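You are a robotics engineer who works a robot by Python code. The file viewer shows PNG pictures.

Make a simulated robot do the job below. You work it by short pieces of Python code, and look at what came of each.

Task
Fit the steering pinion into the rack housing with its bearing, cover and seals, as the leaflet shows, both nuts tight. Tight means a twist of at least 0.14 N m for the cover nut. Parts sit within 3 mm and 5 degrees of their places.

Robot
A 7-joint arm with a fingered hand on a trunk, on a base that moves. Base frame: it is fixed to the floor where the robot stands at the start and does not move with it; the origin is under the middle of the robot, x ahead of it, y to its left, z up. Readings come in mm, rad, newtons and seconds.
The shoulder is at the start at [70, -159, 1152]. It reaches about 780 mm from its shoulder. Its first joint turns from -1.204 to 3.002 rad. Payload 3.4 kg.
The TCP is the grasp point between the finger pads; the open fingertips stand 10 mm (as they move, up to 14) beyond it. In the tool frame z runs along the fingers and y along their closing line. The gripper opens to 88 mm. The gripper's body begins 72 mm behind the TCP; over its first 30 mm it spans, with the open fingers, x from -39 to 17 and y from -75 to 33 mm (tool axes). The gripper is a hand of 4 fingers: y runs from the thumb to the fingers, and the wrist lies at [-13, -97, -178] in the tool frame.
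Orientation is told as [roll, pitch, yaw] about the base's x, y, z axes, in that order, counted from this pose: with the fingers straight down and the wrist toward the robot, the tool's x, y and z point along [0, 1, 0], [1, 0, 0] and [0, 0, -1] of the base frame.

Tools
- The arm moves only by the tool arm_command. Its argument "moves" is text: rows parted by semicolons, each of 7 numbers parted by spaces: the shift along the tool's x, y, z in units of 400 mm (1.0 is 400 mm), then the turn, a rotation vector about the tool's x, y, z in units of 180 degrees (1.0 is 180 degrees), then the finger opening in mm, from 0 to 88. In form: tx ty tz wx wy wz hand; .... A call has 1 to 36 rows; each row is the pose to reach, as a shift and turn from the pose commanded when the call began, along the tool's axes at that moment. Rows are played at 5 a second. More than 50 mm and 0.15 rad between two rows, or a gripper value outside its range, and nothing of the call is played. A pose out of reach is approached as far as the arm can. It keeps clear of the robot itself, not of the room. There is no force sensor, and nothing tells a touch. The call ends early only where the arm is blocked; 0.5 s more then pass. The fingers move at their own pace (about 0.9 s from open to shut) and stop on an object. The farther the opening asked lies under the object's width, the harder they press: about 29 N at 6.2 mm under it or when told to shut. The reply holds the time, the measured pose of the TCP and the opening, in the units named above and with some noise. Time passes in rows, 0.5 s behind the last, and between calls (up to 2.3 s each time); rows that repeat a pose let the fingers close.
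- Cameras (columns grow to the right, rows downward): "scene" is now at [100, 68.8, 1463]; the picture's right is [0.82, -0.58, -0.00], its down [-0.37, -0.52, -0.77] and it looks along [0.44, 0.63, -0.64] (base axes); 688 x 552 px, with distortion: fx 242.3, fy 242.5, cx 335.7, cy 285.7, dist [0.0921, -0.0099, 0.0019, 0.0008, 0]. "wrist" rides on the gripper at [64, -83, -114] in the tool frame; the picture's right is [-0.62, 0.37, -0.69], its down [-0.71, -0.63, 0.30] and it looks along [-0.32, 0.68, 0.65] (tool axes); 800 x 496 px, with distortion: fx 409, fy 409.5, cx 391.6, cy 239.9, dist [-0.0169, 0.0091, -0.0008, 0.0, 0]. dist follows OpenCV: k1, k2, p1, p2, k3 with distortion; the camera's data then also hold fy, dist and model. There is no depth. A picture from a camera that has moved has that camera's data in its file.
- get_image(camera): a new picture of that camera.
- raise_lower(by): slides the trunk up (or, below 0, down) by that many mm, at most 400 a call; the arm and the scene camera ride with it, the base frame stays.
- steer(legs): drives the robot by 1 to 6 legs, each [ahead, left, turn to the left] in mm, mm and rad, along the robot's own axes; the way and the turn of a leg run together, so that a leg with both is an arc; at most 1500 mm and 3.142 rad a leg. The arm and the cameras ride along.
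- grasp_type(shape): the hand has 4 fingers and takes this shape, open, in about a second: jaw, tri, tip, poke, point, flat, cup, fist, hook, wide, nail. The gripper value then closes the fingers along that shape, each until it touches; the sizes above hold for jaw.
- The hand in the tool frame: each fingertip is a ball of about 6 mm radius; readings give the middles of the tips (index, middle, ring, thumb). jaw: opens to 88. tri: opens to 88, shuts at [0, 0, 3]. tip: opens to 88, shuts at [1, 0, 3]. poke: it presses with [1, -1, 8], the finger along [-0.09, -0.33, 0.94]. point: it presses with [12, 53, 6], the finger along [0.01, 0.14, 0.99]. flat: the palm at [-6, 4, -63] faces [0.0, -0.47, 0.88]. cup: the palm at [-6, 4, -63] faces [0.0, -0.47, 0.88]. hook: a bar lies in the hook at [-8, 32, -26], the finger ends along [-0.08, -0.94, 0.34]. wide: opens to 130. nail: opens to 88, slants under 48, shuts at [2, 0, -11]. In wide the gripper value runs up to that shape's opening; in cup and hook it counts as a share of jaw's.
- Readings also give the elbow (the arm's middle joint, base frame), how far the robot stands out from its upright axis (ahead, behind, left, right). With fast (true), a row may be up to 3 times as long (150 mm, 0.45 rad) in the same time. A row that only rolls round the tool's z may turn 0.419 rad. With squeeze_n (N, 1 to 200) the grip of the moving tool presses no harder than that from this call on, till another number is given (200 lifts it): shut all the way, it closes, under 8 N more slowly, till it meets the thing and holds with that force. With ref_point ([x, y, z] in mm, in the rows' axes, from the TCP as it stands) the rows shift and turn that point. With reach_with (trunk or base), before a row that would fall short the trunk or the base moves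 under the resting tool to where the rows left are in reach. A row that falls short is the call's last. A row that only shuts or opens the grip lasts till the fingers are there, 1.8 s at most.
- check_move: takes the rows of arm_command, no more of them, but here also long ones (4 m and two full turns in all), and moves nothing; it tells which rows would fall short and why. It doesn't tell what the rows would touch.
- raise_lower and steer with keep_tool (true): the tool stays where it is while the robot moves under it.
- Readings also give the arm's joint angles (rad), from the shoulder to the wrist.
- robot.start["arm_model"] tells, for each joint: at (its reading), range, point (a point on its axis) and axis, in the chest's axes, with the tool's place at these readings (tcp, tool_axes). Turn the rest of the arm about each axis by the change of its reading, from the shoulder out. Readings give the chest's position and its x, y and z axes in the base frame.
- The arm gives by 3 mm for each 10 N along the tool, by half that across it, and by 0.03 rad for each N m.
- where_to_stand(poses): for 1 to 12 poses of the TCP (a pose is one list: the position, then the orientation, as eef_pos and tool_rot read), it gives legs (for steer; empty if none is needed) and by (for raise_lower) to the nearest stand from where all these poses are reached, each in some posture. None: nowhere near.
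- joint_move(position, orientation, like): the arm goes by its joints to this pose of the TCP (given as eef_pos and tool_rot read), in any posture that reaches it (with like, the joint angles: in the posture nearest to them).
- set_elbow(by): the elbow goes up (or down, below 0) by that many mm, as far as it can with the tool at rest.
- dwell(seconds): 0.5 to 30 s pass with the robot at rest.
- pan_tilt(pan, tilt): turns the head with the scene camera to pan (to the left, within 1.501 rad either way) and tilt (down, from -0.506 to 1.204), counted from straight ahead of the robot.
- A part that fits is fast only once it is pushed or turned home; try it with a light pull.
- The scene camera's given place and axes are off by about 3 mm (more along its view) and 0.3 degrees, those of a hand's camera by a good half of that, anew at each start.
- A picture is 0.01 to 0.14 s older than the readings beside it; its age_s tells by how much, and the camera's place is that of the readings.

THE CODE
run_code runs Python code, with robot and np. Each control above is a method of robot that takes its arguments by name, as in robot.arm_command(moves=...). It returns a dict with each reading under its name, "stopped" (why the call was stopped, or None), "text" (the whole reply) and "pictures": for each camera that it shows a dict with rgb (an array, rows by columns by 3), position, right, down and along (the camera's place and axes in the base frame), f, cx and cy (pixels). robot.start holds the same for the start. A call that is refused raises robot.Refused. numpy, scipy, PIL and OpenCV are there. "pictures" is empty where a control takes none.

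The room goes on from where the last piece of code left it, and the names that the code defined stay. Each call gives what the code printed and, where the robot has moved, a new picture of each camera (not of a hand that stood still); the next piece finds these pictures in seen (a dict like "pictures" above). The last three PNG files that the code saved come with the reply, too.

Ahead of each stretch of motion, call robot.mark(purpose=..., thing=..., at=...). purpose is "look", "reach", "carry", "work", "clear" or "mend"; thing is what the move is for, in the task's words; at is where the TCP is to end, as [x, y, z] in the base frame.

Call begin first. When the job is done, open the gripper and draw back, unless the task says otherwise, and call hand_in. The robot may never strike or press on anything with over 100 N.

Request:
begin()

```text
The code runs in /workdir/runs/start0.
t: 0.0
eef_pos: [444.2, 109.3, 1194.3]
tool_rot: [0.002, 0.0, -0.002]
gripper_width: 87.6
shape: jaw
fingertips: [[4.6, 48.6, 1.1], [-8.8, 49.9, 2.9], [-23.3, 50.2, -0.2], [-0.1, -49.8, 1.5]]
joint angles: [2.513, 0.161, 1.272, 1.614, 1.861, 1.319, -1.768]
elbow: [243.5, -177.9, 1377.0]
trunk travel left (down, up): [-775.0, 65.0]
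robot x, y, heading: [0.4, -1.6, -0.002]
stands out: [508.0, 225.0, 221.0, 239.0]
chest position: [-0.1, -1.5, 1152.4]
chest axes: [[1.0, 0.0, -0.0005], [0.0, 1.0, 0.0004], [0.0005, -0.0004, 1.0]]
head pan, tilt: [0.953, 0.695]
at 0 s; pictures: scene, wrist
```

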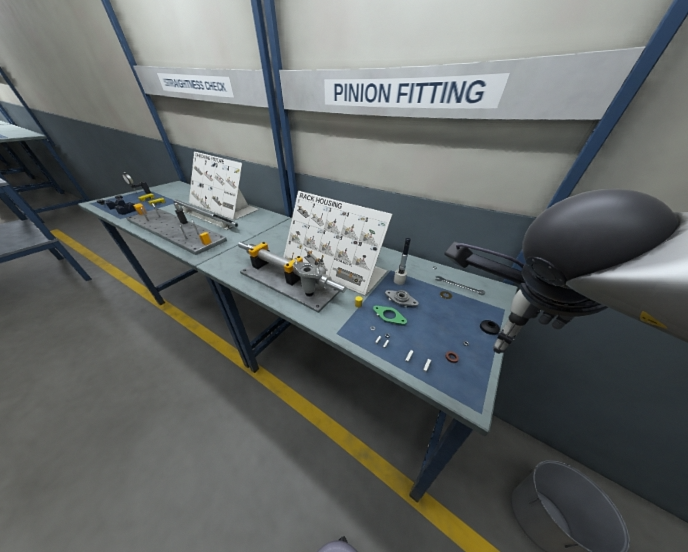

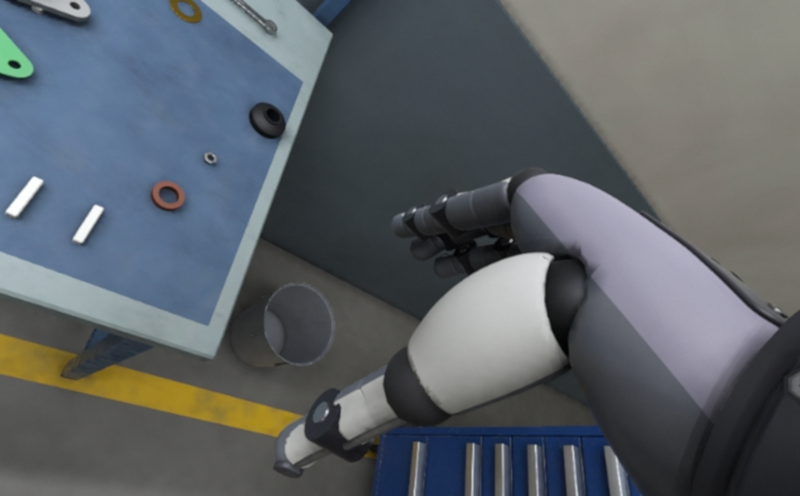

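```python
import numpy as np, cv2
from PIL import Image
s=robot.start
for k,v in s.items():
    if k not in('pictures',): print(k, v)
for k,p in s['pictures'].items():
    print(k,{a:b for a,b in p.items() if a!='rgb'})
im=s['pictures']['scene']['rgb']
Image.fromarray(im[170:420,220:520]).resize((1500,1250),Image.LANCZOS).save('a.png')
print([m for m in dir(robot) if not m.startswith('_')])
```

```text
stopped None
text t: 0.0
eef_pos: [444.2, 109.3, 1194.3]
tool_rot: [0.002, 0.0, -0.002]
gripper_width: 87.6
shape: jaw
fingertips: [[4.6, 48.6, 1.1], [-8.8, 49.9, 2.9], [-23.3, 50.2, -0.2], [-0.1, -49.8, 1.5]]
joint angles: [2.513, 0.161, 1.272, 1.614, 1.861, 1.319, -1.768]
elbow: [243.5, -177.9, 1377.0]
trunk travel left (down, up): [-775.0, 65.0]
robot x, y, heading: [0.4, -1.6, -0.002]
stands out: [508.0, 225.0, 221.0, 239.0]
chest position: [-0.1, -1.5, 1152.4]
chest axes: [[1.0, 0.0, -0.0005], [0.0, 1.0, 0.0004], [0.0005, -0.0004, 1.0]]
head pan, tilt: [0.953, 0.695]
t 0.0
eef_pos [444.2, 109.3, 1194.3]
tool_rot [0.002, 0.0, -0.002]
gripper_width 87.6
shape jaw
fingertips [[4.6, 48.6, 1.1], [-8.8, 49.9, 2.9], [-23.3, 50.2, -0.2], [-0.1, -49.8, 1.5]]
joint angles [2.513, 0.161, 1.272, 1.614, 1.861, 1.319, -1.768]
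elbow [243.5, -177.9, 1377.0]
trunk travel left (down, up) [-775.0, 65.0]
robot x, y, heading [0.4, -1.6, -0.002]
stands out [508.0, 225.0, 221.0, 239.0]
chest position [-0.1, -1.5, 1152.4]
chest axes [[1.0, 0.0, -0.0005], [0.0, 1.0, 0.0004], [0.0005, -0.0004, 1.0]]
head pan, tilt [0.953, 0.695]
arm_model {'at': [2.51275, 0.16109, 1.27322, 1.61408, 1.8607, 1.32017, -1.76749], 'range': [[-1.15192, 2.96706], [-0.40143, 2.56563], [-2.56563, 2.56563], [0.03491, 2.51327], [-2.86234, 2.86234], [-2.00713, 2.00713], [-3.00197, 3.00197]], 'point': [[69.5, -91.6, 0.3], [69.5, -158.3, 0.4], [118.2, -171.7, 67.4], [241.1, -176.1, 222.4], [286.3, -90.7, 237.3], [346.3, 98.1, 220.8], [379.5, 98.1, 176.9]], 'axis': [[0.0, -1.0, 0.0004], [0.809, -0.0003, -0.5878], [0.5802, -0.16, 0.7986], [-0.7458, 0.2897, 0.5999], [0.3019, 0.9497, -0.0833], [-0.7822, 0.1968, -0.5911], [0.6028, -0.0004, -0.7979]], 'slides': [False, False, False, False, False, False, False], 'tcp': [443.4, 110.7, 43.1], 'tool_axes': [[0.0013, 1.0, 0.0005], [1.0, -0.0013, 0.0012], [0.0012, 0.0005, -1.0]]}
scene {'position': array([ 100. ,   68.8, 1463. ]), 'right': array([ 8.153e-01, -5.791e-01, -6.000e-04]), 'down': array([-0.3711, -0.5217, -0.7682]), 'along': array([ 0.4445,  0.6265, -0.6403]), 'f': 242.3, 'cx': 335.7, 'cy': 285.7, 'fy': 242.5, 'dist': array([ 0.0921, -0.0099,  0.0019,  0.0008,  0.    ]), 'model': 'radial', 'age_s': 0.046}
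wrist {'position': array([ 361.8,  174.1, 1309.9]), 'right': array([ 0.3675, -0.6221,  0.6913]), 'down': array([-0.6311, -0.7129, -0.306 ]), 'along': array([ 0.6832, -0.3238, -0.6545]), 'f': 409.0, 'cx': 391.6, 'cy': 239.9, 'fy': 409.5, 'dist': array([-0.0169,  0.0091, -0.0008,  0.    ,  0.    ]), 'model': 'radial', 'age_s': 0.047}
['Refused', 'start']
at 0 s; pictures: a.png
```

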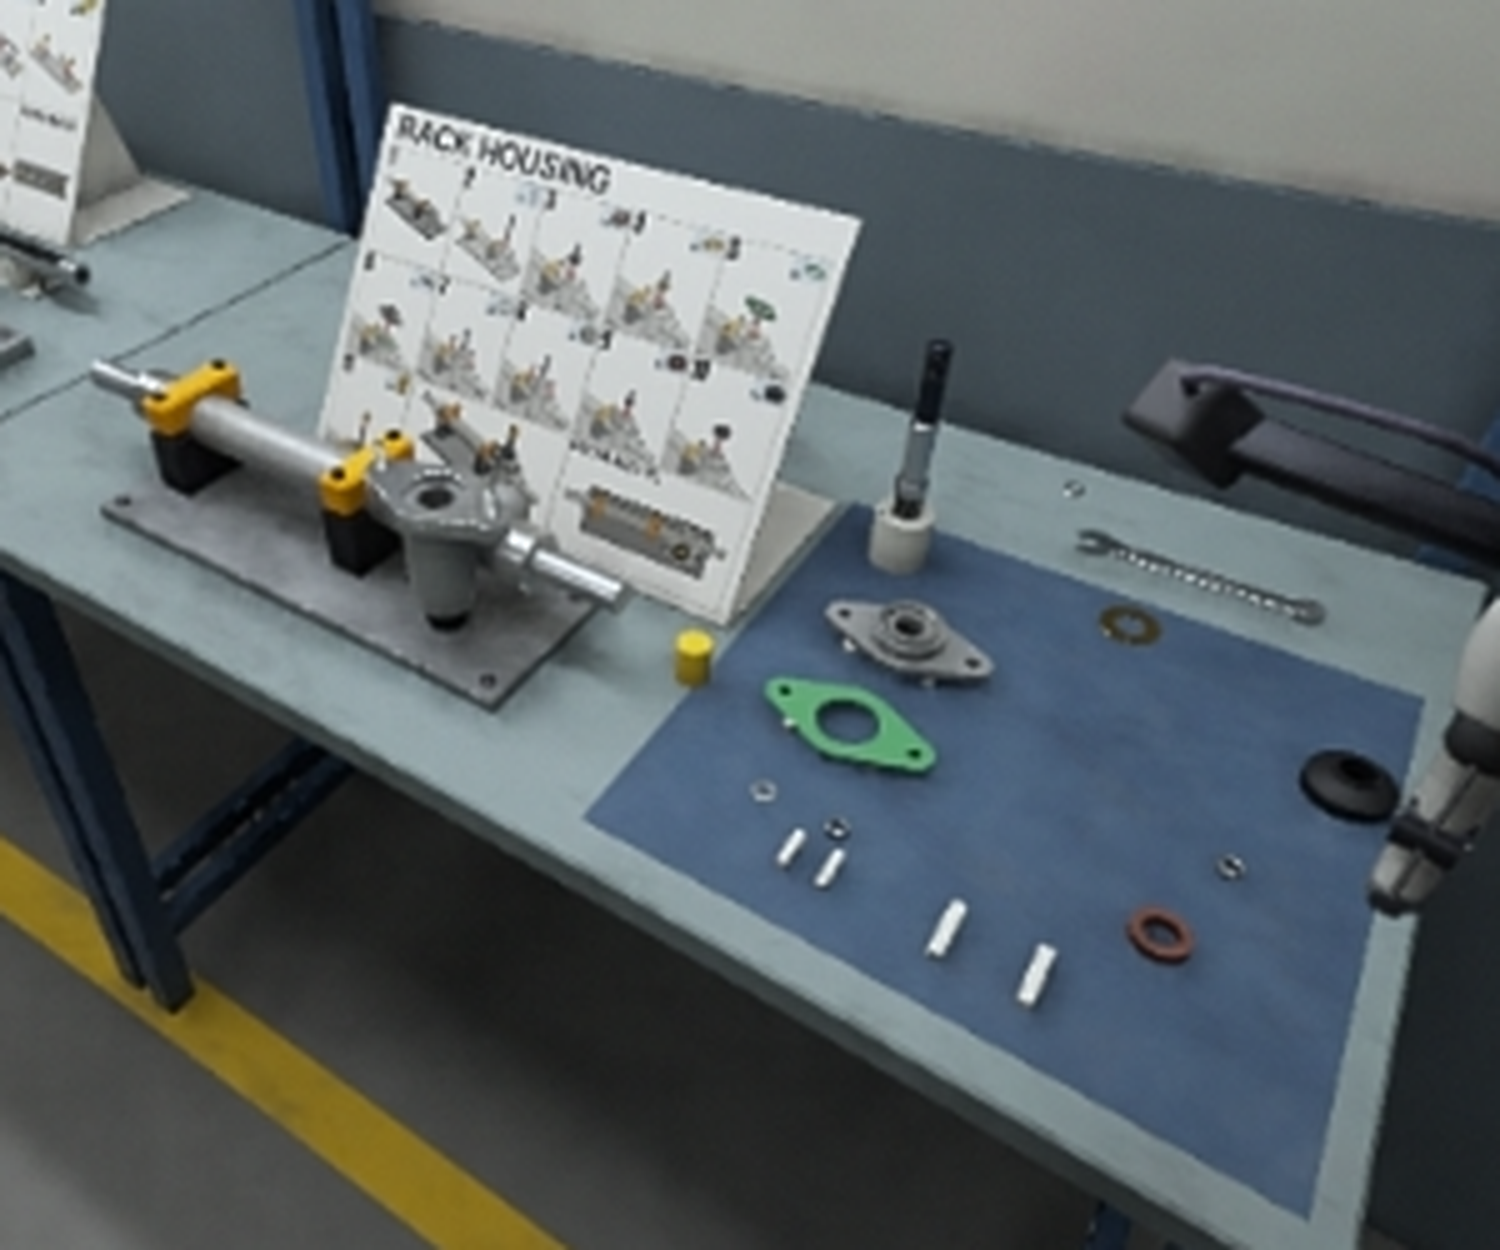

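```python
from scipy.spatial.transform import Rotation as Rot
def Kof(p): return np.array([[p['f'],0,p['cx']],[0,p['fy'],p['cy']],[0,0,1.]])
def Rc(p):
    R=np.array([p['right'],p['down'],p['along']],float).T
    u,_,vt=np.linalg.svd(R); return u@vt
def ray(p,uv):
    n=cv2.undistortPointsIter(np.array([[uv]],float),Kof(p),np.array(p['dist'],float),None,None,(3,100,1e-9))[0,0]
    d=Rc(p)@np.array([n[0],n[1],1.]); return np.array(p['position'],float),d/np.linalg.norm(d)
def onz(p,uv,z):
    o,d=ray(p,uv); return o+d*(z-o[2])/d[2]
def proj(p,X):
    X=np.atleast_2d(np.array(X,float)); Y=(X-np.array(p['position']))@Rc(p)
    return cv2.projectPoints(Y,np.zeros(3),np.zeros(3),Kof(p),np.array(p['dist'],float))[0][:,0]
def tri(obs):
    A=np.zeros((3,3));b=np.zeros(3)
    for p,uv in obs:
        o,d=ray(p,uv);M=np.eye(3)-np.outer(d,d);A+=M;b+=M@o
    X=np.linalg.solve(A,b)
    return X,[np.round(proj(p,X)[0]-uv,1) for p,uv in obs]
def crop(p,box,sc,name='a.png',grid=0):
    im=p['rgb'] if isinstance(p,dict) else p
    x0,y0,x1,y1=box
    c=Image.fromarray(im).crop(box).resize((int((x1-x0)*sc),int((y1-y0)*sc)),Image.BICUBIC); c.save(name)
np.set_printoptions(precision=2,suppress=True,linewidth=150)
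S0=s['pictures']['scene'];W0=s['pictures']['wrist']
def c2(u,v): return (220+(u+.5)/5-.5,170+(v+.5)/5-.5)
for n,a,b in [('seal',c2(1160,933),(168,195)),('nut',c2(1230,866),(210,158)),('shim',c2(1130,624),(185,9)),('matcorner',c2(1312,1220),(209,325)),('matc2',c2(1423,699),(303,82)),('benchcorner',(489,431),(213,358))]:
    print(n,tri([(S0,a),(W0,b)]))
```

```text
seal (array([615.36, 218.82, 848.77]), [array([0.2, 0.1]), array([-0.5, -0.2])])
nut (array([693.95, 224.36, 845.7 ]), [array([0.3, 0.1]), array([-0.7, -0.2])])
shim (array([858.6 , 404.1 , 825.76]), [array([-0.1, -0.1]), array([0.3, 0.3])])
matcorner (array([533.47,  88.41, 852.15]), [array([0.4, 0.1]), array([-0.7, -0. ])])
matc2 (array([927.73, 233.34, 848.27]), [array([ 0.9, -0.4]), array([-1.6,  0.4])])
benchcorner (array([509.91,  61.56, 852.77]), [array([-0., -0.]), array([0., 0.])])
at 0 s; pictures: none, as the robot has not moved
```

```python
for n,a,z in [('fl corner bench',(196,266),850),('fr corner',(489,431),850),('mat fl',c2(583,818),850),('mat fr',c2(1312,1220),850),('mat br',c2(1423,699),850),('mat bl',c2(858,503),850),
 ('plate fl',c2(102,512),858),('plate fr',c2(497,703),858),('plate br',c2(598,600),858),('bore',c2(435,493),930),('pinion base',c2(900,555),850),('cover',c2(908,630),865),('gasket',c2(848,720),858),
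 ('yellow',c2(693,675),850),('nut1',c2(763,790),852),('nut2',c2(838,828),852),('nut3',c2(1230,866),852),('nut4',c2(1073,489),852),('boot',c2(1350,787),855),('seal',c2(1160,933),852),('shim',c2(1130,624),850),('wrench',c2(1092,543),850),('wrench2',c2(1308,611),850),('leaflet br',c2(725,622),850),('back corner',c2(1485,585),850)]:
    print(n,onz(S0,a,z))
```

```text
fl corner bench [ 117.31 1120.81  850.  ]
fr corner [511.78  61.52 850.  ]
mat fl [390.04 475.07 850.  ]
mat fr [534.46  89.03 850.  ]
mat br [921.4  233.56 850.  ]
mat bl [777.69 615.82 850.  ]
plate fl [249.39 962.21 858.  ]
plate fr [395.88 586.19 858.  ]
plate br [517.46 634.06 858.  ]
bore [440.4  737.41 930.  ]
pinion base [753.85 545.83 850.  ]
cover [677.36 469.63 865.  ]
gasket [582.73 434.31 858.  ]
yellow [530.13 534.87 850.  ]
nut1 [497.87 424.99 852.  ]
nut2 [515.58 375.24 852.  ]
nut3 [687.23 223.43 852.  ]
nut4 [936.64 523.17 852.  ]
boot [800.63 216.94 855.  ]
seal [612.34 218.47 852.  ]
shim [829.79 390.89 850.  ]
wrench [889.55 468.32 850.  ]
wrench2 [946.91 326.54 850.  ]
leaflet br [586.42 565.18 850.  ]
back corner [1078.04  270.85  850.  ]
at 0 s; pictures: none, as the robot has not moved
```

```python
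AM=s['arm_model']
AT=np.array(AM['at']);RNG=np.array(AM['range']);PT=np.array(AM['point']);AX=np.array(AM['axis']);AX/=np.linalg.norm(AX,axis=1)[:,None]
T0=np.array(AM['tcp']);RT0=np.array(AM['tool_axes']).T
u_,_,vt_=np.linalg.svd(RT0);RT0=u_@vt_
RDEF=np.array([[0,1,0],[1,0,0],[0,0,-1.]]).T
def Rrpy(r): return Rot.from_euler('xyz',r).as_matrix()@RDEF
def rpy(R): return Rot.from_matrix(R@RDEF.T).as_euler('xyz')
def fk(q,full=False):
    R=np.eye(3);t=np.zeros(3);P=[];A=[]
    for i in range(7):
        P.append(R@PT[i]+t);A.append(R@AX[i])
        Ri=Rot.from_rotvec(AX[i]*(q[i]-AT[i])).as_matrix()
        t=t+R@(PT[i]-Ri@PT[i]);R=R@Ri
    if full: return R@T0+t,R@RT0,np.array(P),np.array(A)
    return R@T0+t,R@RT0
def ik(p,R,q0,it=60):
    q=np.array(q0,float)
    for k in range(it):
        x,Rx,P,A=fk(q,True)
        e=np.r_[(p-x)/300,Rot.from_matrix(R@Rx.T).as_rotvec()]
        if np.linalg.norm(e)<1e-4:break
        J=np.vstack([np.cross(A,x-P).T/300,A.T])
        m=np.minimum(q-RNG[:,0],RNG[:,1]-q); w=np.clip(m/0.4,0.03,1)
        Jw=J*w
        dq=w*(Jw.T@np.linalg.solve(Jw@Jw.T+1e-3*np.eye(6),e))
        q=np.clip(q+dq*min(1,0.4/max(1e-9,abs(dq).max())),RNG[:,0],RNG[:,1])
    return q,np.linalg.norm(e)
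x,R,P,A=fk(AT,True);print(P,np.linalg.norm(P[3]-P[1]),np.linalg.norm(P[5]-P[3]))
HB=0.357;UB=np.array([np.cos(HB),np.sin(HB),0]);VB=np.array([-np.sin(HB),np.cos(HB),0]);OB=np.array([511.8,61.5,0])
def B(u,v,z): return OB+u*UB+v*VB+np.array([0,0,z])
def toB(X): d=np.array(X)-OB; return np.array([d@UB,d@VB,d[2]])
def Rz(a): return Rot.from_rotvec([0,0,a]).as_matrix()
def yawrange(t,ur,vr,zc):
    p=np.array([t[0]-ur,t[1]-vr,t[2]-zc]);ok=[]
    for sg in(1,-1):
        q=AT.copy()
        for y in np.arange(0,181,15)*sg:
            q,e=ik(p,Rz(np.radians(y))@RDEF,q)
            if e<2e-3 and np.min(np.minimum(q-RNG[:,0],RNG[:,1]-q))>0.05: ok.append(y)
    return sorted(set(ok))
for ur,vr,zc in [(-270,520,1100),(-270,580,1100),(-240,520,1150)]:
    print(ur,vr,zc)
    for n,t in [('house',(169,658,950)),('househi',(169,658,1100)),('pinion',(396,369,950)),('boot',(325,45,860)),('shim',(413,198,850)),('seal',(149,112,850)),('nut1',(114,345,850))]:
        o=yawrange(t,ur,vr,zc);print('  ',n,(o[0],o[-1],len(o)) if o else None)
```

```text
[[  69.5  -91.6    0.3]
 [  69.5 -158.3    0.4]
 [ 118.2 -171.7   67.4]
 [ 241.1 -176.1  222.4]
 [ 286.3  -90.7  237.3]
 [ 346.3   98.1  220.8]
 [ 379.5   98.1  176.9]] 281.15369462270985 293.69242414471637
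-270 520 1100
   house (np.int64(-180), np.int64(60), 11)
   househi (np.int64(-60), np.int64(60), 9)
   pinion (np.int64(-75), np.int64(15), 7)
   boot (np.int64(-90), np.int64(-15), 6)
   shim (np.int64(-60), np.int64(-15), 4)
   seal None
   nut1 (np.int64(-180), np.int64(180), 21)
-270 580 1100
   house (np.int64(-180), np.int64(60), 17)
   househi (np.int64(-90), np.int64(60), 11)
   pinion (np.int64(-75), np.int64(0), 6)
   boot (np.int64(-30), np.int64(-30), 1)
   shim None
   seal None
   nut1 (np.int64(0), np.int64(15), 2)
-240 520 1150
   house (np.int64(-180), np.int64(165), 20)
   househi (np.int64(-75), np.int64(60), 10)
   pinion (np.int64(-90), np.int64(75), 9)
   boot (np.int64(30), np.int64(30), 1)
   shim (np.int64(-30), np.int64(0), 3)
   seal None
   nut1 (np.int64(-180), np.int64(180), 20)
at 0 s; pictures: none, as the robot has not moved
```

```python
LAST=dict(s)
def upd(r):
    global LAST
    LAST=r
    if r.get('stopped'): print('STOPPED:',r['stopped'])
    return r
def pose(): return np.array(LAST['robot x, y, heading'])
def leg_to(u,v,h=HB):
    x,y,th=pose();T=B(u,v,0);d=Rz(-th)@np.array([T[0]-x,T[1]-y,0]);dt=h-th
    k=1 if abs(dt)<1e-6 else (dt/2)/np.sin(dt/2)
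    e=Rz(-dt/2)@d*k;return [float(e[0]),float(e[1]),float(dt)]
lg=leg_to(-265,540);print(lg)
robot.mark(purpose='look',thing='leaflet',at=[float(a) for a in B(179,650,1094)])
r=upd(robot.steer(legs=[lg]));print(r['text'])
r=upd(robot.pan_tilt(pan=-0.05,tilt=0.9))
r=upd(robot.raise_lower(by=-90));print(r['text'])
```

```text
[158.2021079849649, 458.2794018010305, 0.359]
t: 3.0
eef_pos: [452.9, 732.5, 1195.0]
tool_rot: [0.003, 0.001, 0.355]
gripper_width: 87.6
shape: jaw
fingertips: [[4.6, 48.6, 1.1], [-8.8, 49.9, 2.9], [-23.3, 50.2, -0.2], [-0.1, -49.8, 1.5]]
joint angles: [2.513, 0.161, 1.274, 1.613, 1.861, 1.321, -1.768]
elbow: [361.8, 395.5, 1375.3]
trunk travel left (down, up): [-775.0, 65.0]
robot x, y, heading: [77.3, 475.2, 0.359]
stands out: [508.0, 248.0, 262.0, 261.0]
chest position: [75.5, 474.1, 1151.8]
chest axes: [[0.9375, 0.348, 0.0], [-0.348, 0.9375, 0.0014], [0.0005, -0.0013, 1.0]]
head pan, tilt: [0.953, 0.695]
t: 6.4
eef_pos: [453.8, 733.6, 1106.1]
tool_rot: [0.001, 0.001, 0.355]
gripper_width: 87.6
shape: jaw
fingertips: [[4.6, 48.6, 1.1], [-8.8, 49.9, 2.9], [-23.3, 50.2, -0.2], [-0.1, -49.8, 1.5]]
joint angles: [2.512, 0.162, 1.276, 1.614, 1.859, 1.321, -1.768]
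elbow: [361.0, 394.9, 1283.6]
trunk travel left (down, up): [-685.0, 155.0]
robot x, y, heading: [77.4, 475.3, 0.359]
stands out: [508.0, 248.0, 262.0, 261.0]
chest position: [74.8, 475.8, 1063.1]
chest axes: [[0.9375, 0.348, -0.0004], [-0.348, 0.9375, 0.0004], [0.0005, -0.0003, 1.0]]
head pan, tilt: [-0.049, 0.901]
at 6 s; pictures: scene, wrist
```

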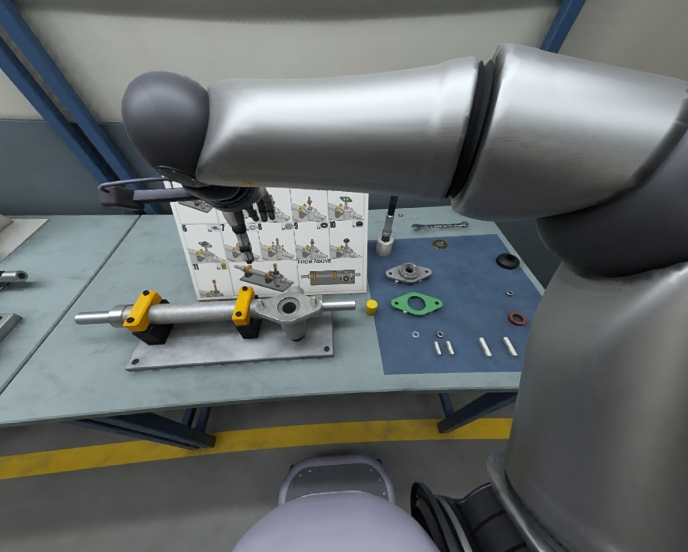

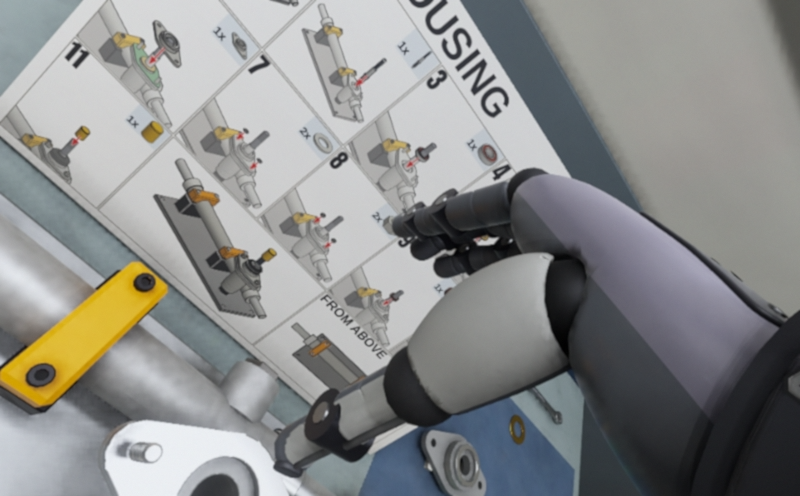

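```python
S1=seen['scene'];W1=seen['wrist']
def virt(p,target,up,fov_f,size,name=None):
    # re-render picture from same centre looking at target
    o=np.array(p['position'],float);z=np.array(target)-o;z/=np.linalg.norm(z)
    x=np.cross(z,up);x/=np.linalg.norm(x);y=np.cross(z,x)
    w,h=size;uu,vv=np.meshgrid(np.arange(w)-w/2,np.arange(h)-h/2)
    X=o+100*(z+uu[...,None]/fov_f*x+vv[...,None]/fov_f*y)
    m=proj(p,X.reshape(-1,3)).reshape(h,w,2).astype(np.float32)
    im=cv2.remap(p['rgb'],m[...,0],m[...,1],cv2.INTER_CUBIC)
    if name: Image.fromarray(im).save(name)
    return im
def projf(p,X):
    Y=(X-np.array(p['position']))@Rc(p);x=Y[...,0]/Y[...,2];y=Y[...,1]/Y[...,2];k1,k2,p1,p2,k3=p['dist'];r2=x*x+y*y;f=1+k1*r2+k2*r2*r2+k3*r2**3
    return np.stack([p['f']*(x*f+2*p1*x*y+p2*(r2+2*x*x))+p['cx'],p['fy']*(y*f+p1*(r2+2*y*y)+2*p2*x*y)+p['cy']],-1)
def proj(p,X): return projf(p,np.atleast_2d(np.array(X,float)))
def plane(p,O,ex,ey,w,h,sc,name=None):
    uu,vv=np.meshgrid(np.arange(int(w*sc))/sc,np.arange(int(h*sc))/sc)
    m=projf(p,O+uu[...,None]*ex+vv[...,None]*ey).astype(np.float32)
    im=cv2.remap(p['rgb'],m[...,0],m[...,1],cv2.INTER_CUBIC)
    if name: Image.fromarray(im).save(name)
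    return im
t=np.radians(20);ey=-(np.sin(t)*UB+np.array([0,0,np.cos(t)]))
plane(W1,B(246,830,850)-ey*300,-VB,ey,400,320,4,'a.png')
crop(S1,(150,170,550,390),4,'b.png')
```

```text
at 6 s; pictures: a.png, b.png
```

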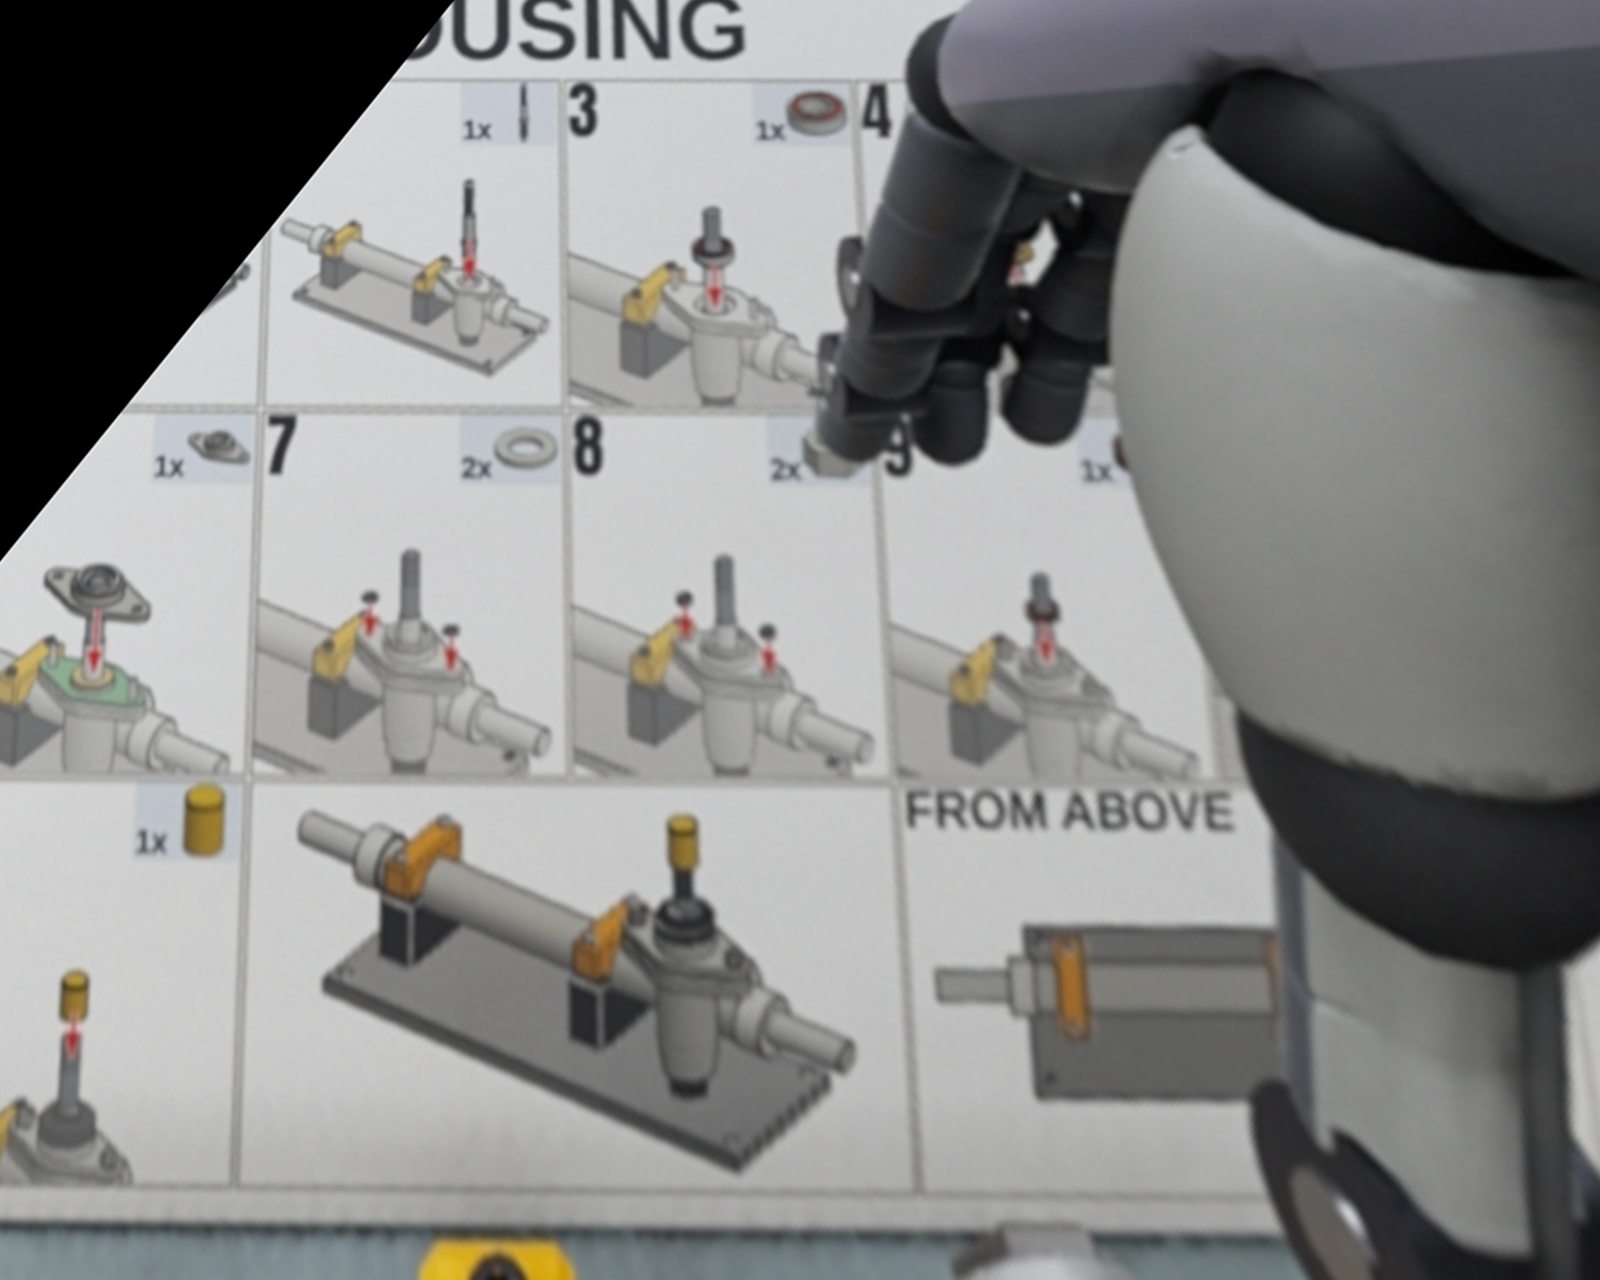

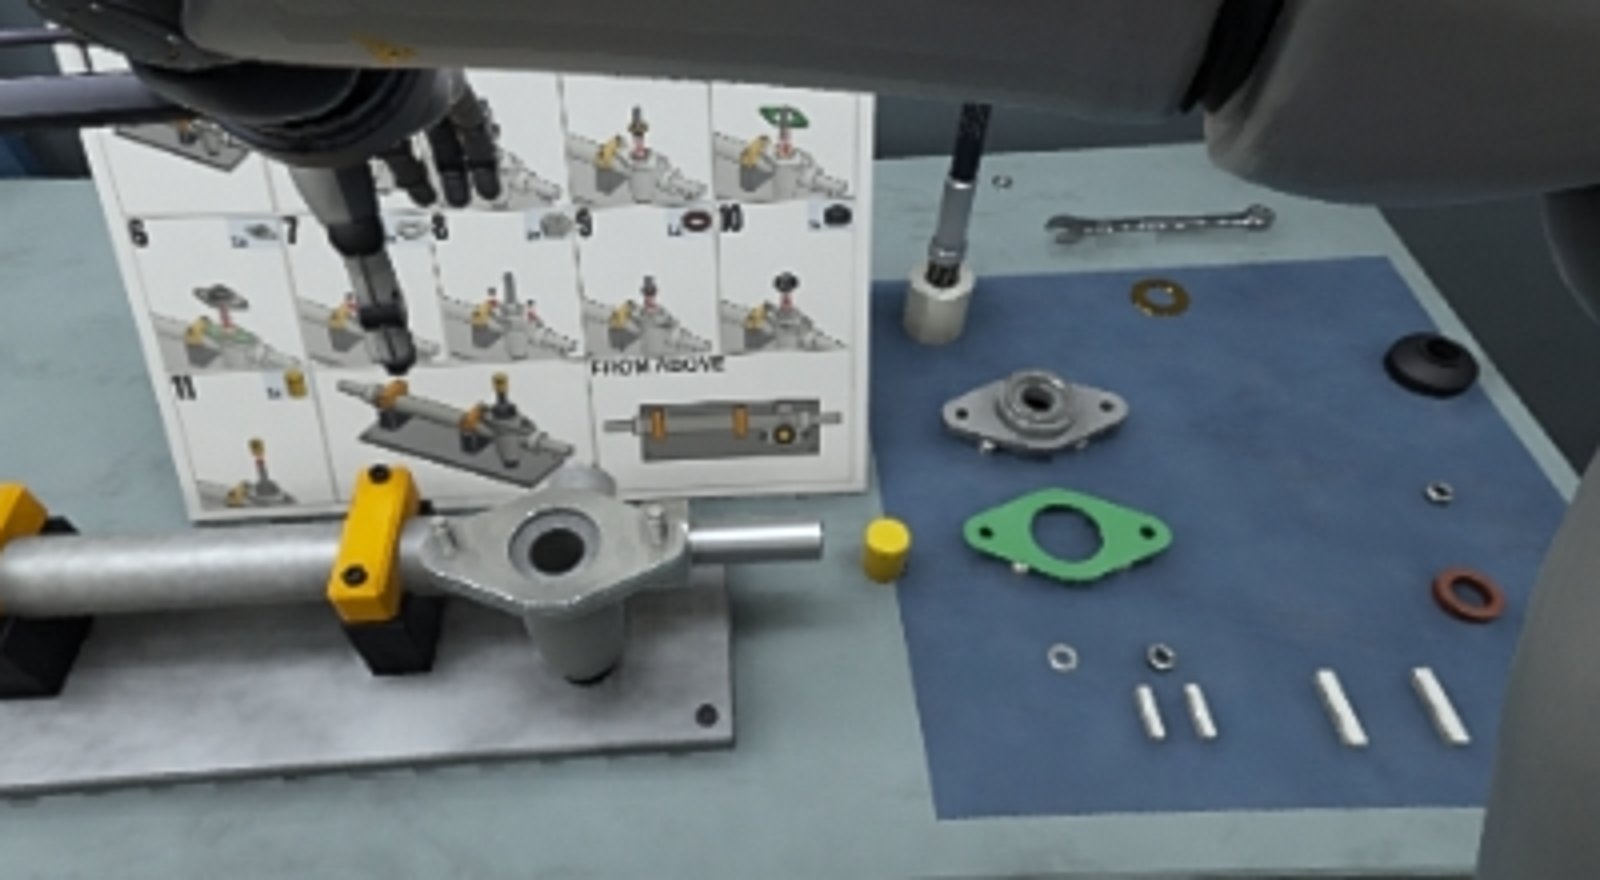

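```python
crop(S1,(0,190,344,440),4.5,'a.png')
crop(S0,(70,140,330,300),6,'b.png')
crop(W1,(80,330,600,496),3,'c.png')
print({a:b for a,b in S1.items() if a!='rgb'})
```

```text
{'position': array([ 193.7,  515.5, 1357.4]), 'right': array([ 0.3 , -0.95, -0.  ]), 'down': array([-0.75, -0.24, -0.62]), 'along': array([ 0.59,  0.19, -0.78]), 'f': 242.3, 'cx': 335.7, 'cy': 285.7, 'fy': 242.5, 'dist': array([ 0.09, -0.01,  0.  ,  0.  ,  0.  ]), 'model': 'radial', 'age_s': 0.045}
at 6 s; pictures: a.png, b.png, c.png
```

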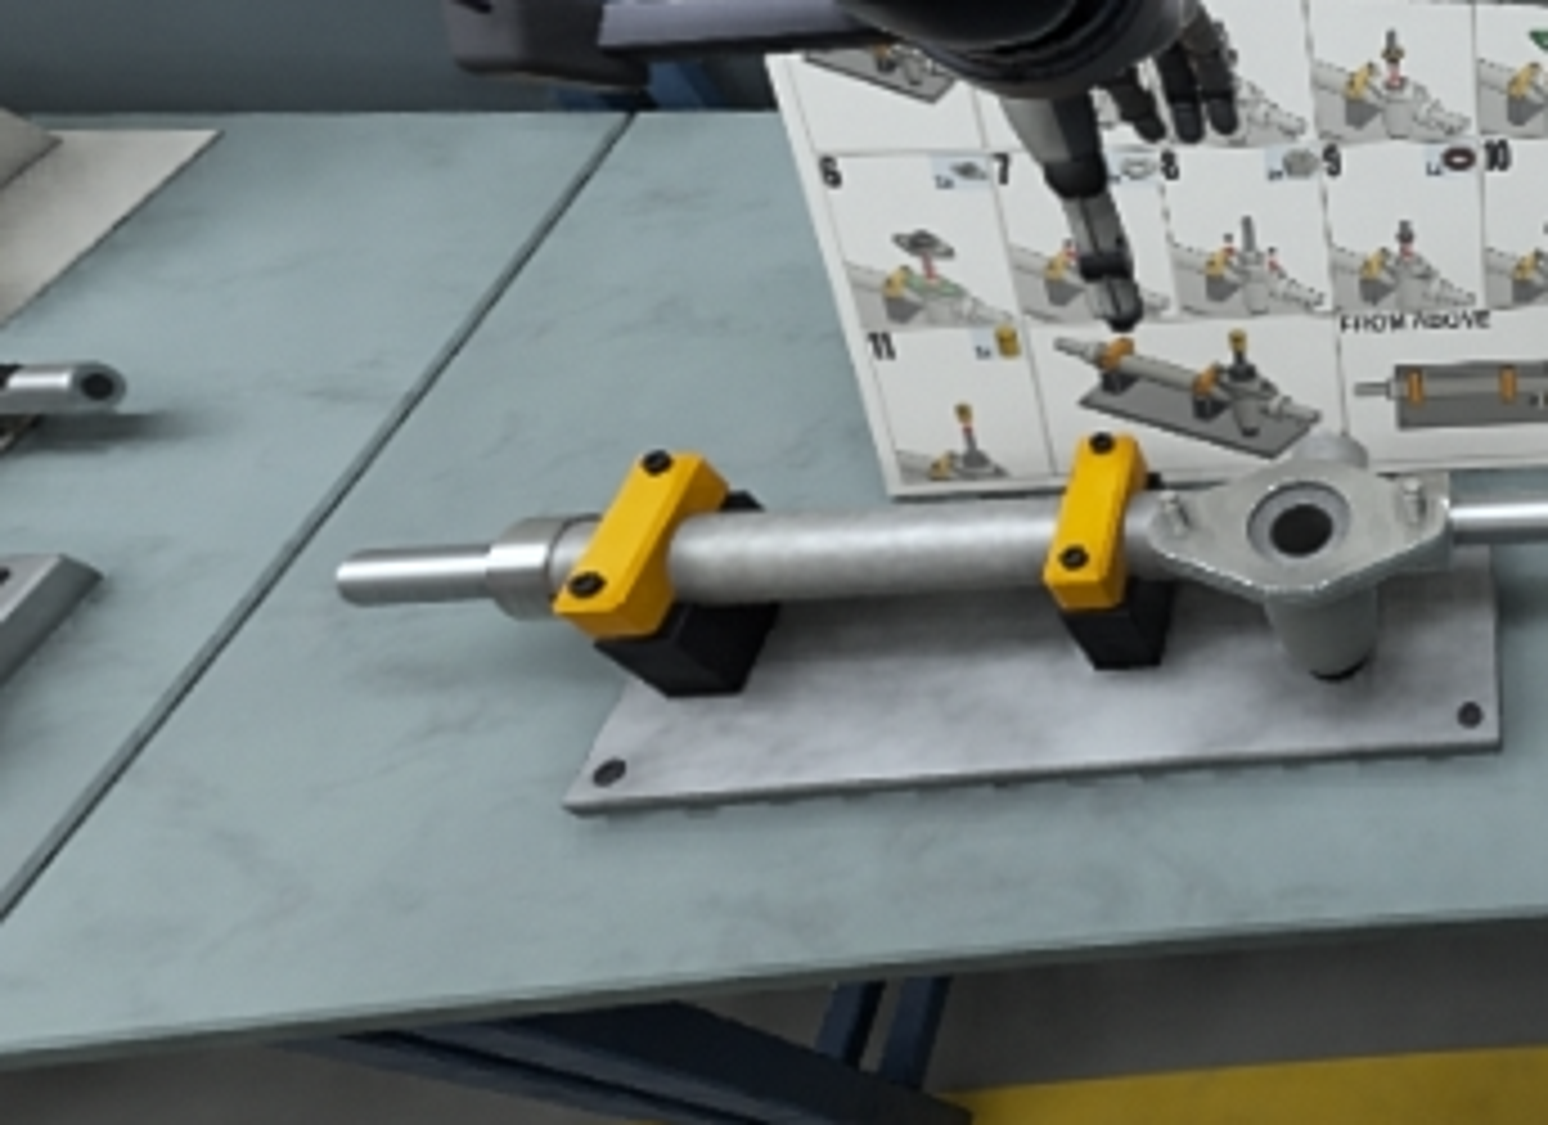

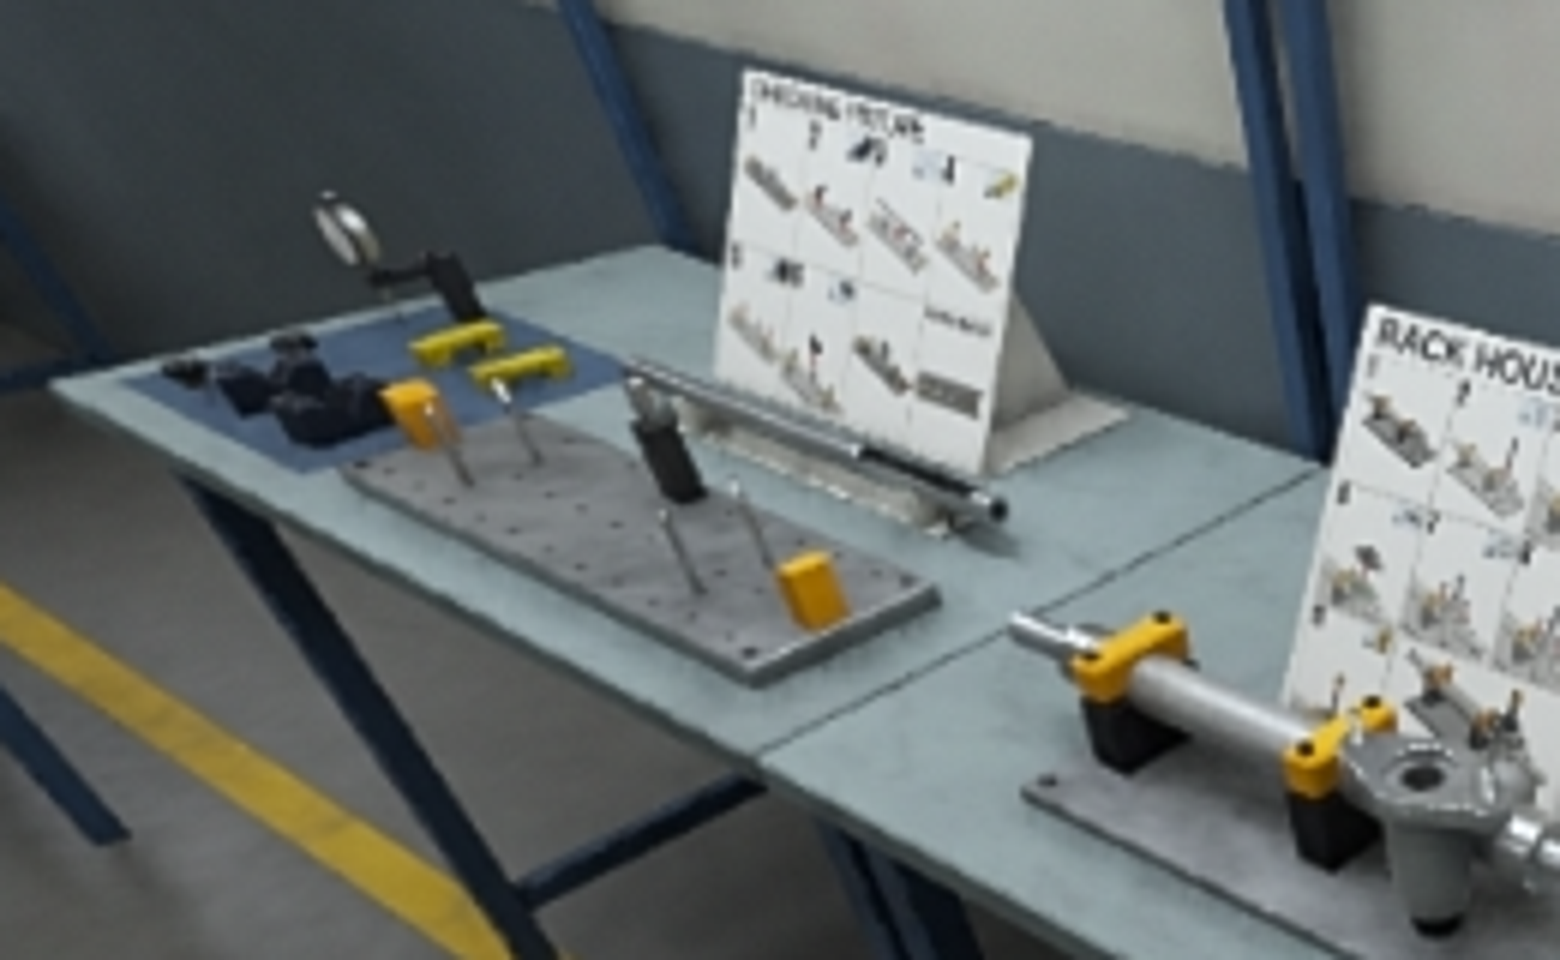

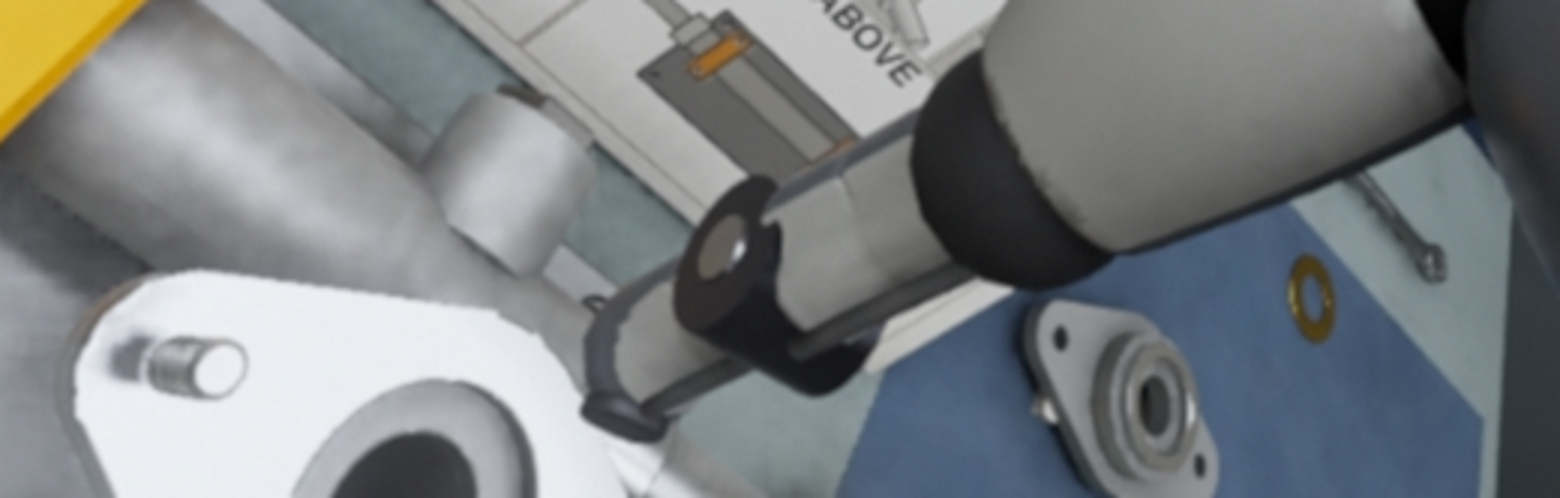

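```python
def cz(box,sc): return lambda u,v:(box[0]+(u+.5)/sc-.5,box[1]+(v+.5)/sc-.5)
b1=cz((150,170),4);w1=cz((80,330),3)
def T(n,obs):
    X,e=tri(obs);print(n,toB(X),[tuple(map(float,a)) for a in e]);return X
T('studL top',[(S1,b1(438,522)),(W1,w1(220,368))])
T('bore',[(S0,c2(435,490)),(S1,b1(554,541))])
T('clampscrew front',[(S0,c2(337,474)),(S1,b1(354,575)),(W1,(40,376))])
T('clampscrew back',[(S0,c2(393,436)),(S1,b1(379,474)),(W1,(144,282))])
T('cover holeL',[(S0,c2(846,612)),(S1,b1(962,413)),(W1,w1(1060,337))])
T('cover holeR',[(S0,c2(972,663)),(S1,b1(1107,407)),(W1,w1(1200,467))])
T('shim',[(S0,c2(1130,624)),(S1,b1(1160,297)),(W1,w1(1311,298))])
T('gasket L',[(S0,c2(784,691)),(S1,b1(986,533))])
T('gasket R',[(S0,c2(914,753)),(S1,b1(1148,532))])
T('washer1',[(S0,c2(763,790)),(S1,b1(1062,657))])
T('washer2',[(S0,c2(1073,489)),(S1,b1(1002,182))])
T('nut1',[(S0,c2(838,828)),(S1,b1(1161,656))])
T('nut2',[(S0,c2(1230,866)),(S1,b1(1439,492)),(W0,(210,158))])
T('seal',[(S0,c2(1160,933)),(S1,b1(1468,593)),(W0,(168,195))])
T('cap top',[(S0,c2(693,643)),(S1,b1(887,535))])
T('stand top',[(S0,c2(905,515)),(S1,b1(942,280))])
T('pinion step',[(S0,c2(926,424)),(S1,b1(962,180))])
T('leaflet br',[(S0,c2(725,622)),(S1,b1(866,490))])
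T('mat fl',[(S0,c2(583,818)),(S1,b1(937,820))])
T('mat br',[(S0,c2(1423,699)),(S1,b1(1388,256)),(W0,(303,82)),(W1,w1(1482,418))])
T('leaflet tr',[(S0,c2(860,219)),(S0,c2(860,219))]) if 0 else None
for uv in [c2(860,219),c2(393,103)]:
    o,d=ray(S0,uv);print([toB(o+d*k) for k in np.arange(750,1300,50)])
```

```text
studL top [ 117.64  656.72 1004.22] [(1.4, -1.5), (-9.4, 2.4)]
bore [118.29 611.9  980.96] [(-0.2, 0.1), (0.1, -0.4)]
clampscrew front [124.14 710.16 952.95] [(0.2, -0.0), (1.0, -0.8), (-8.0, 1.1)]
clampscrew back [187.96 710.66 951.81] [(0.4, -0.1), (0.8, -1.2), (-8.8, 1.6)]
cover holeL [283.5  367.79 873.13] [(0.0, -0.4), (1.0, -1.2), (-4.0, 1.2)]
cover holeR [282.06 272.98 874.73] [(0.1, -0.5), (1.0, -1.2), (-4.2, 1.3)]
shim [399.9  197.35 861.22] [(-0.1, -0.3), (0.9, -1.1), (-2.9, 0.8)]
gasket L [191.7  371.22 862.62] [(-0.2, 0.2), (0.1, -0.3)]
gasket R [186.58 275.2  864.59] [(-0.1, 0.1), (0.1, -0.3)]
washer1 [110.66 344.43 855.43] [(-0.1, 0.1), (0.1, -0.2)]
washer2 [551.71 283.25 855.59] [(-0.1, 0.2), (0.1, -0.4)]
nut1 [107.74 291.24 858.29] [(-0.1, 0.1), (0.0, -0.1)]
nut2 [213.67  90.8  860.39] [(0.2, -0.2), (-0.2, -1.0), (-1.5, 2.1)]
seal [141.57 112.21 861.99] [(0.3, -0.2), (-0.4, -0.9), (-1.4, 2.3)]
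cap top [177.41 436.72 885.19] [(-0.1, 0.1), (0.0, -0.1)]
stand top [385.73 369.29 895.83] [(-0.1, 0.1), (0.0, -0.2)]
pinion step [388.68 369.3  976.69] [(-0.1, 0.2), (0.1, -0.3)]
leaflet br [229.38 439.58 863.12] [(-0.4, 0.5), (0.2, -0.9)]
mat fl [ 26.65 429.38 852.59] [(-0.5, 0.4), (0.3, -0.9)]
mat br [432.91  19.44 861.41] [(0.6, -0.6), (0.8, -1.2), (-1.6, 0.9), (-2.1, 0.4)]
[array([ 263.06,  396.01, 1172.16]), array([ 306.15,  412.36, 1152.77]), array([ 349.24,  428.71, 1133.38]), array([ 392.33,  445.06, 1114.  ]), array([ 435.42,  461.41, 1094.61]), array([ 478.51,  477.76, 1075.22]), array([ 521.6 ,  494.11, 1055.83]), array([ 564.69,  510.46, 1036.44]), array([ 607.78,  526.82, 1017.05]), array([650.87, 543.17, 997.66]), array([693.96, 559.52, 978.27])]
[array([ 139.69,  633.57, 1226.6 ]), array([ 174.55,  665.76, 1210.84]), array([ 209.42,  697.95, 1195.08]), array([ 244.28,  730.13, 1179.32]), array([ 279.15,  762.32, 1163.56]), array([ 314.01,  794.51, 1147.8 ]), array([ 348.88,  826.7 , 1132.04]), array([ 383.74,  858.89, 1116.28]), array([ 418.61,  891.07, 1100.53]), array([ 453.47,  923.26, 1084.77]), array([ 488.34,  955.45, 1069.01])]
at 6 s; pictures: none, as the robot has not moved
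```

```python
for i in range(8):
    r=robot.get_image(camera='wrist')
    p=r['pictures']['wrist']
    if i==0: print(r['text']); print(r.keys())
    print(r.get('t'),r.get('eef_pos'),r.get('tool_rot'),p['position'],np.round(p['along'],4).tolist(),r.get('joint angles'))
```

```text
taken
dict_keys(['stopped', 'text', 'taken', 'pictures'])
None None None [ 352.4  763.  1220.8] [0.7538, -0.0663, -0.6538] None
None None None [ 352.4  763.  1220.8] [0.7538, -0.0663, -0.6538] None
None None None [ 352.4  763.  1220.8] [0.7538, -0.0663, -0.6538] None
None None None [ 352.4  763.  1220.8] [0.7538, -0.0663, -0.6538] None
None None None [ 352.4  763.  1220.8] [0.7538, -0.0663, -0.6538] None
None None None [ 352.4  763.  1220.8] [0.7538, -0.0663, -0.6538] None
None None None [ 352.4  763.  1220.8] [0.7538, -0.0663, -0.6538] None
None None None [ 352.4  763.  1220.8] [0.7538, -0.0663, -0.6538] None
at 6 s; pictures: none, as the robot has not moved
```

```python
def chk(r,W):
    P=np.array(r['eef_pos']);R=Rrpy(r['tool_rot'])
    print('cam in tool',R.T@(W['position']-P),(R.T@Rc(W)).round(4).tolist())
    x,Rx=fk(r['joint angles']);C=np.array(r['chest axes']).T
    print('fk-eef',C@x+r['chest position']-P,Rot.from_matrix(C@Rx@R.T).as_rotvec().round(4).tolist())
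chk(s,W0);chk(LAST,W1)
print(LAST['eef_pos'],LAST['tool_rot'],LAST['joint angles'])
ims=[robot.get_image(camera='wrist')['pictures']['wrist']['rgb'].astype(float) for i in range(3)]
print(np.abs(ims[0]-ims[1]).mean())
ims=[robot.get_image(camera='scene')['pictures']['scene']['rgb'].astype(float) for i in range(3)]
print(np.abs(ims[0]-ims[1]).mean())
crop(W1,(250,150,600,496),4,'a.png')
```

```text
cam in tool [  64.87  -82.53 -115.47] [[-0.62, -0.7147, -0.3237], [0.3687, -0.6296, 0.6838], [-0.6926, 0.3046, 0.6539]]
fk-eef [-0.64 -0.2   0.86] [-0.0011, -0.0007, 0.0008]
cam in tool [  62.93  -84.97 -114.55] [[-0.6212, -0.7132, -0.3248], [0.366, -0.6306, 0.6844], [-0.6929, 0.3063, 0.6527]]
fk-eef [-2.06  0.47  0.63] [0.0019, -0.0025, 0.0008]
[453.8, 733.6, 1106.1] [0.001, 0.001, 0.355] [2.512, 0.162, 1.276, 1.614, 1.859, 1.321, -1.768]
5.438623991935484
0.8078376025165712
at 6 s; pictures: a.png
```

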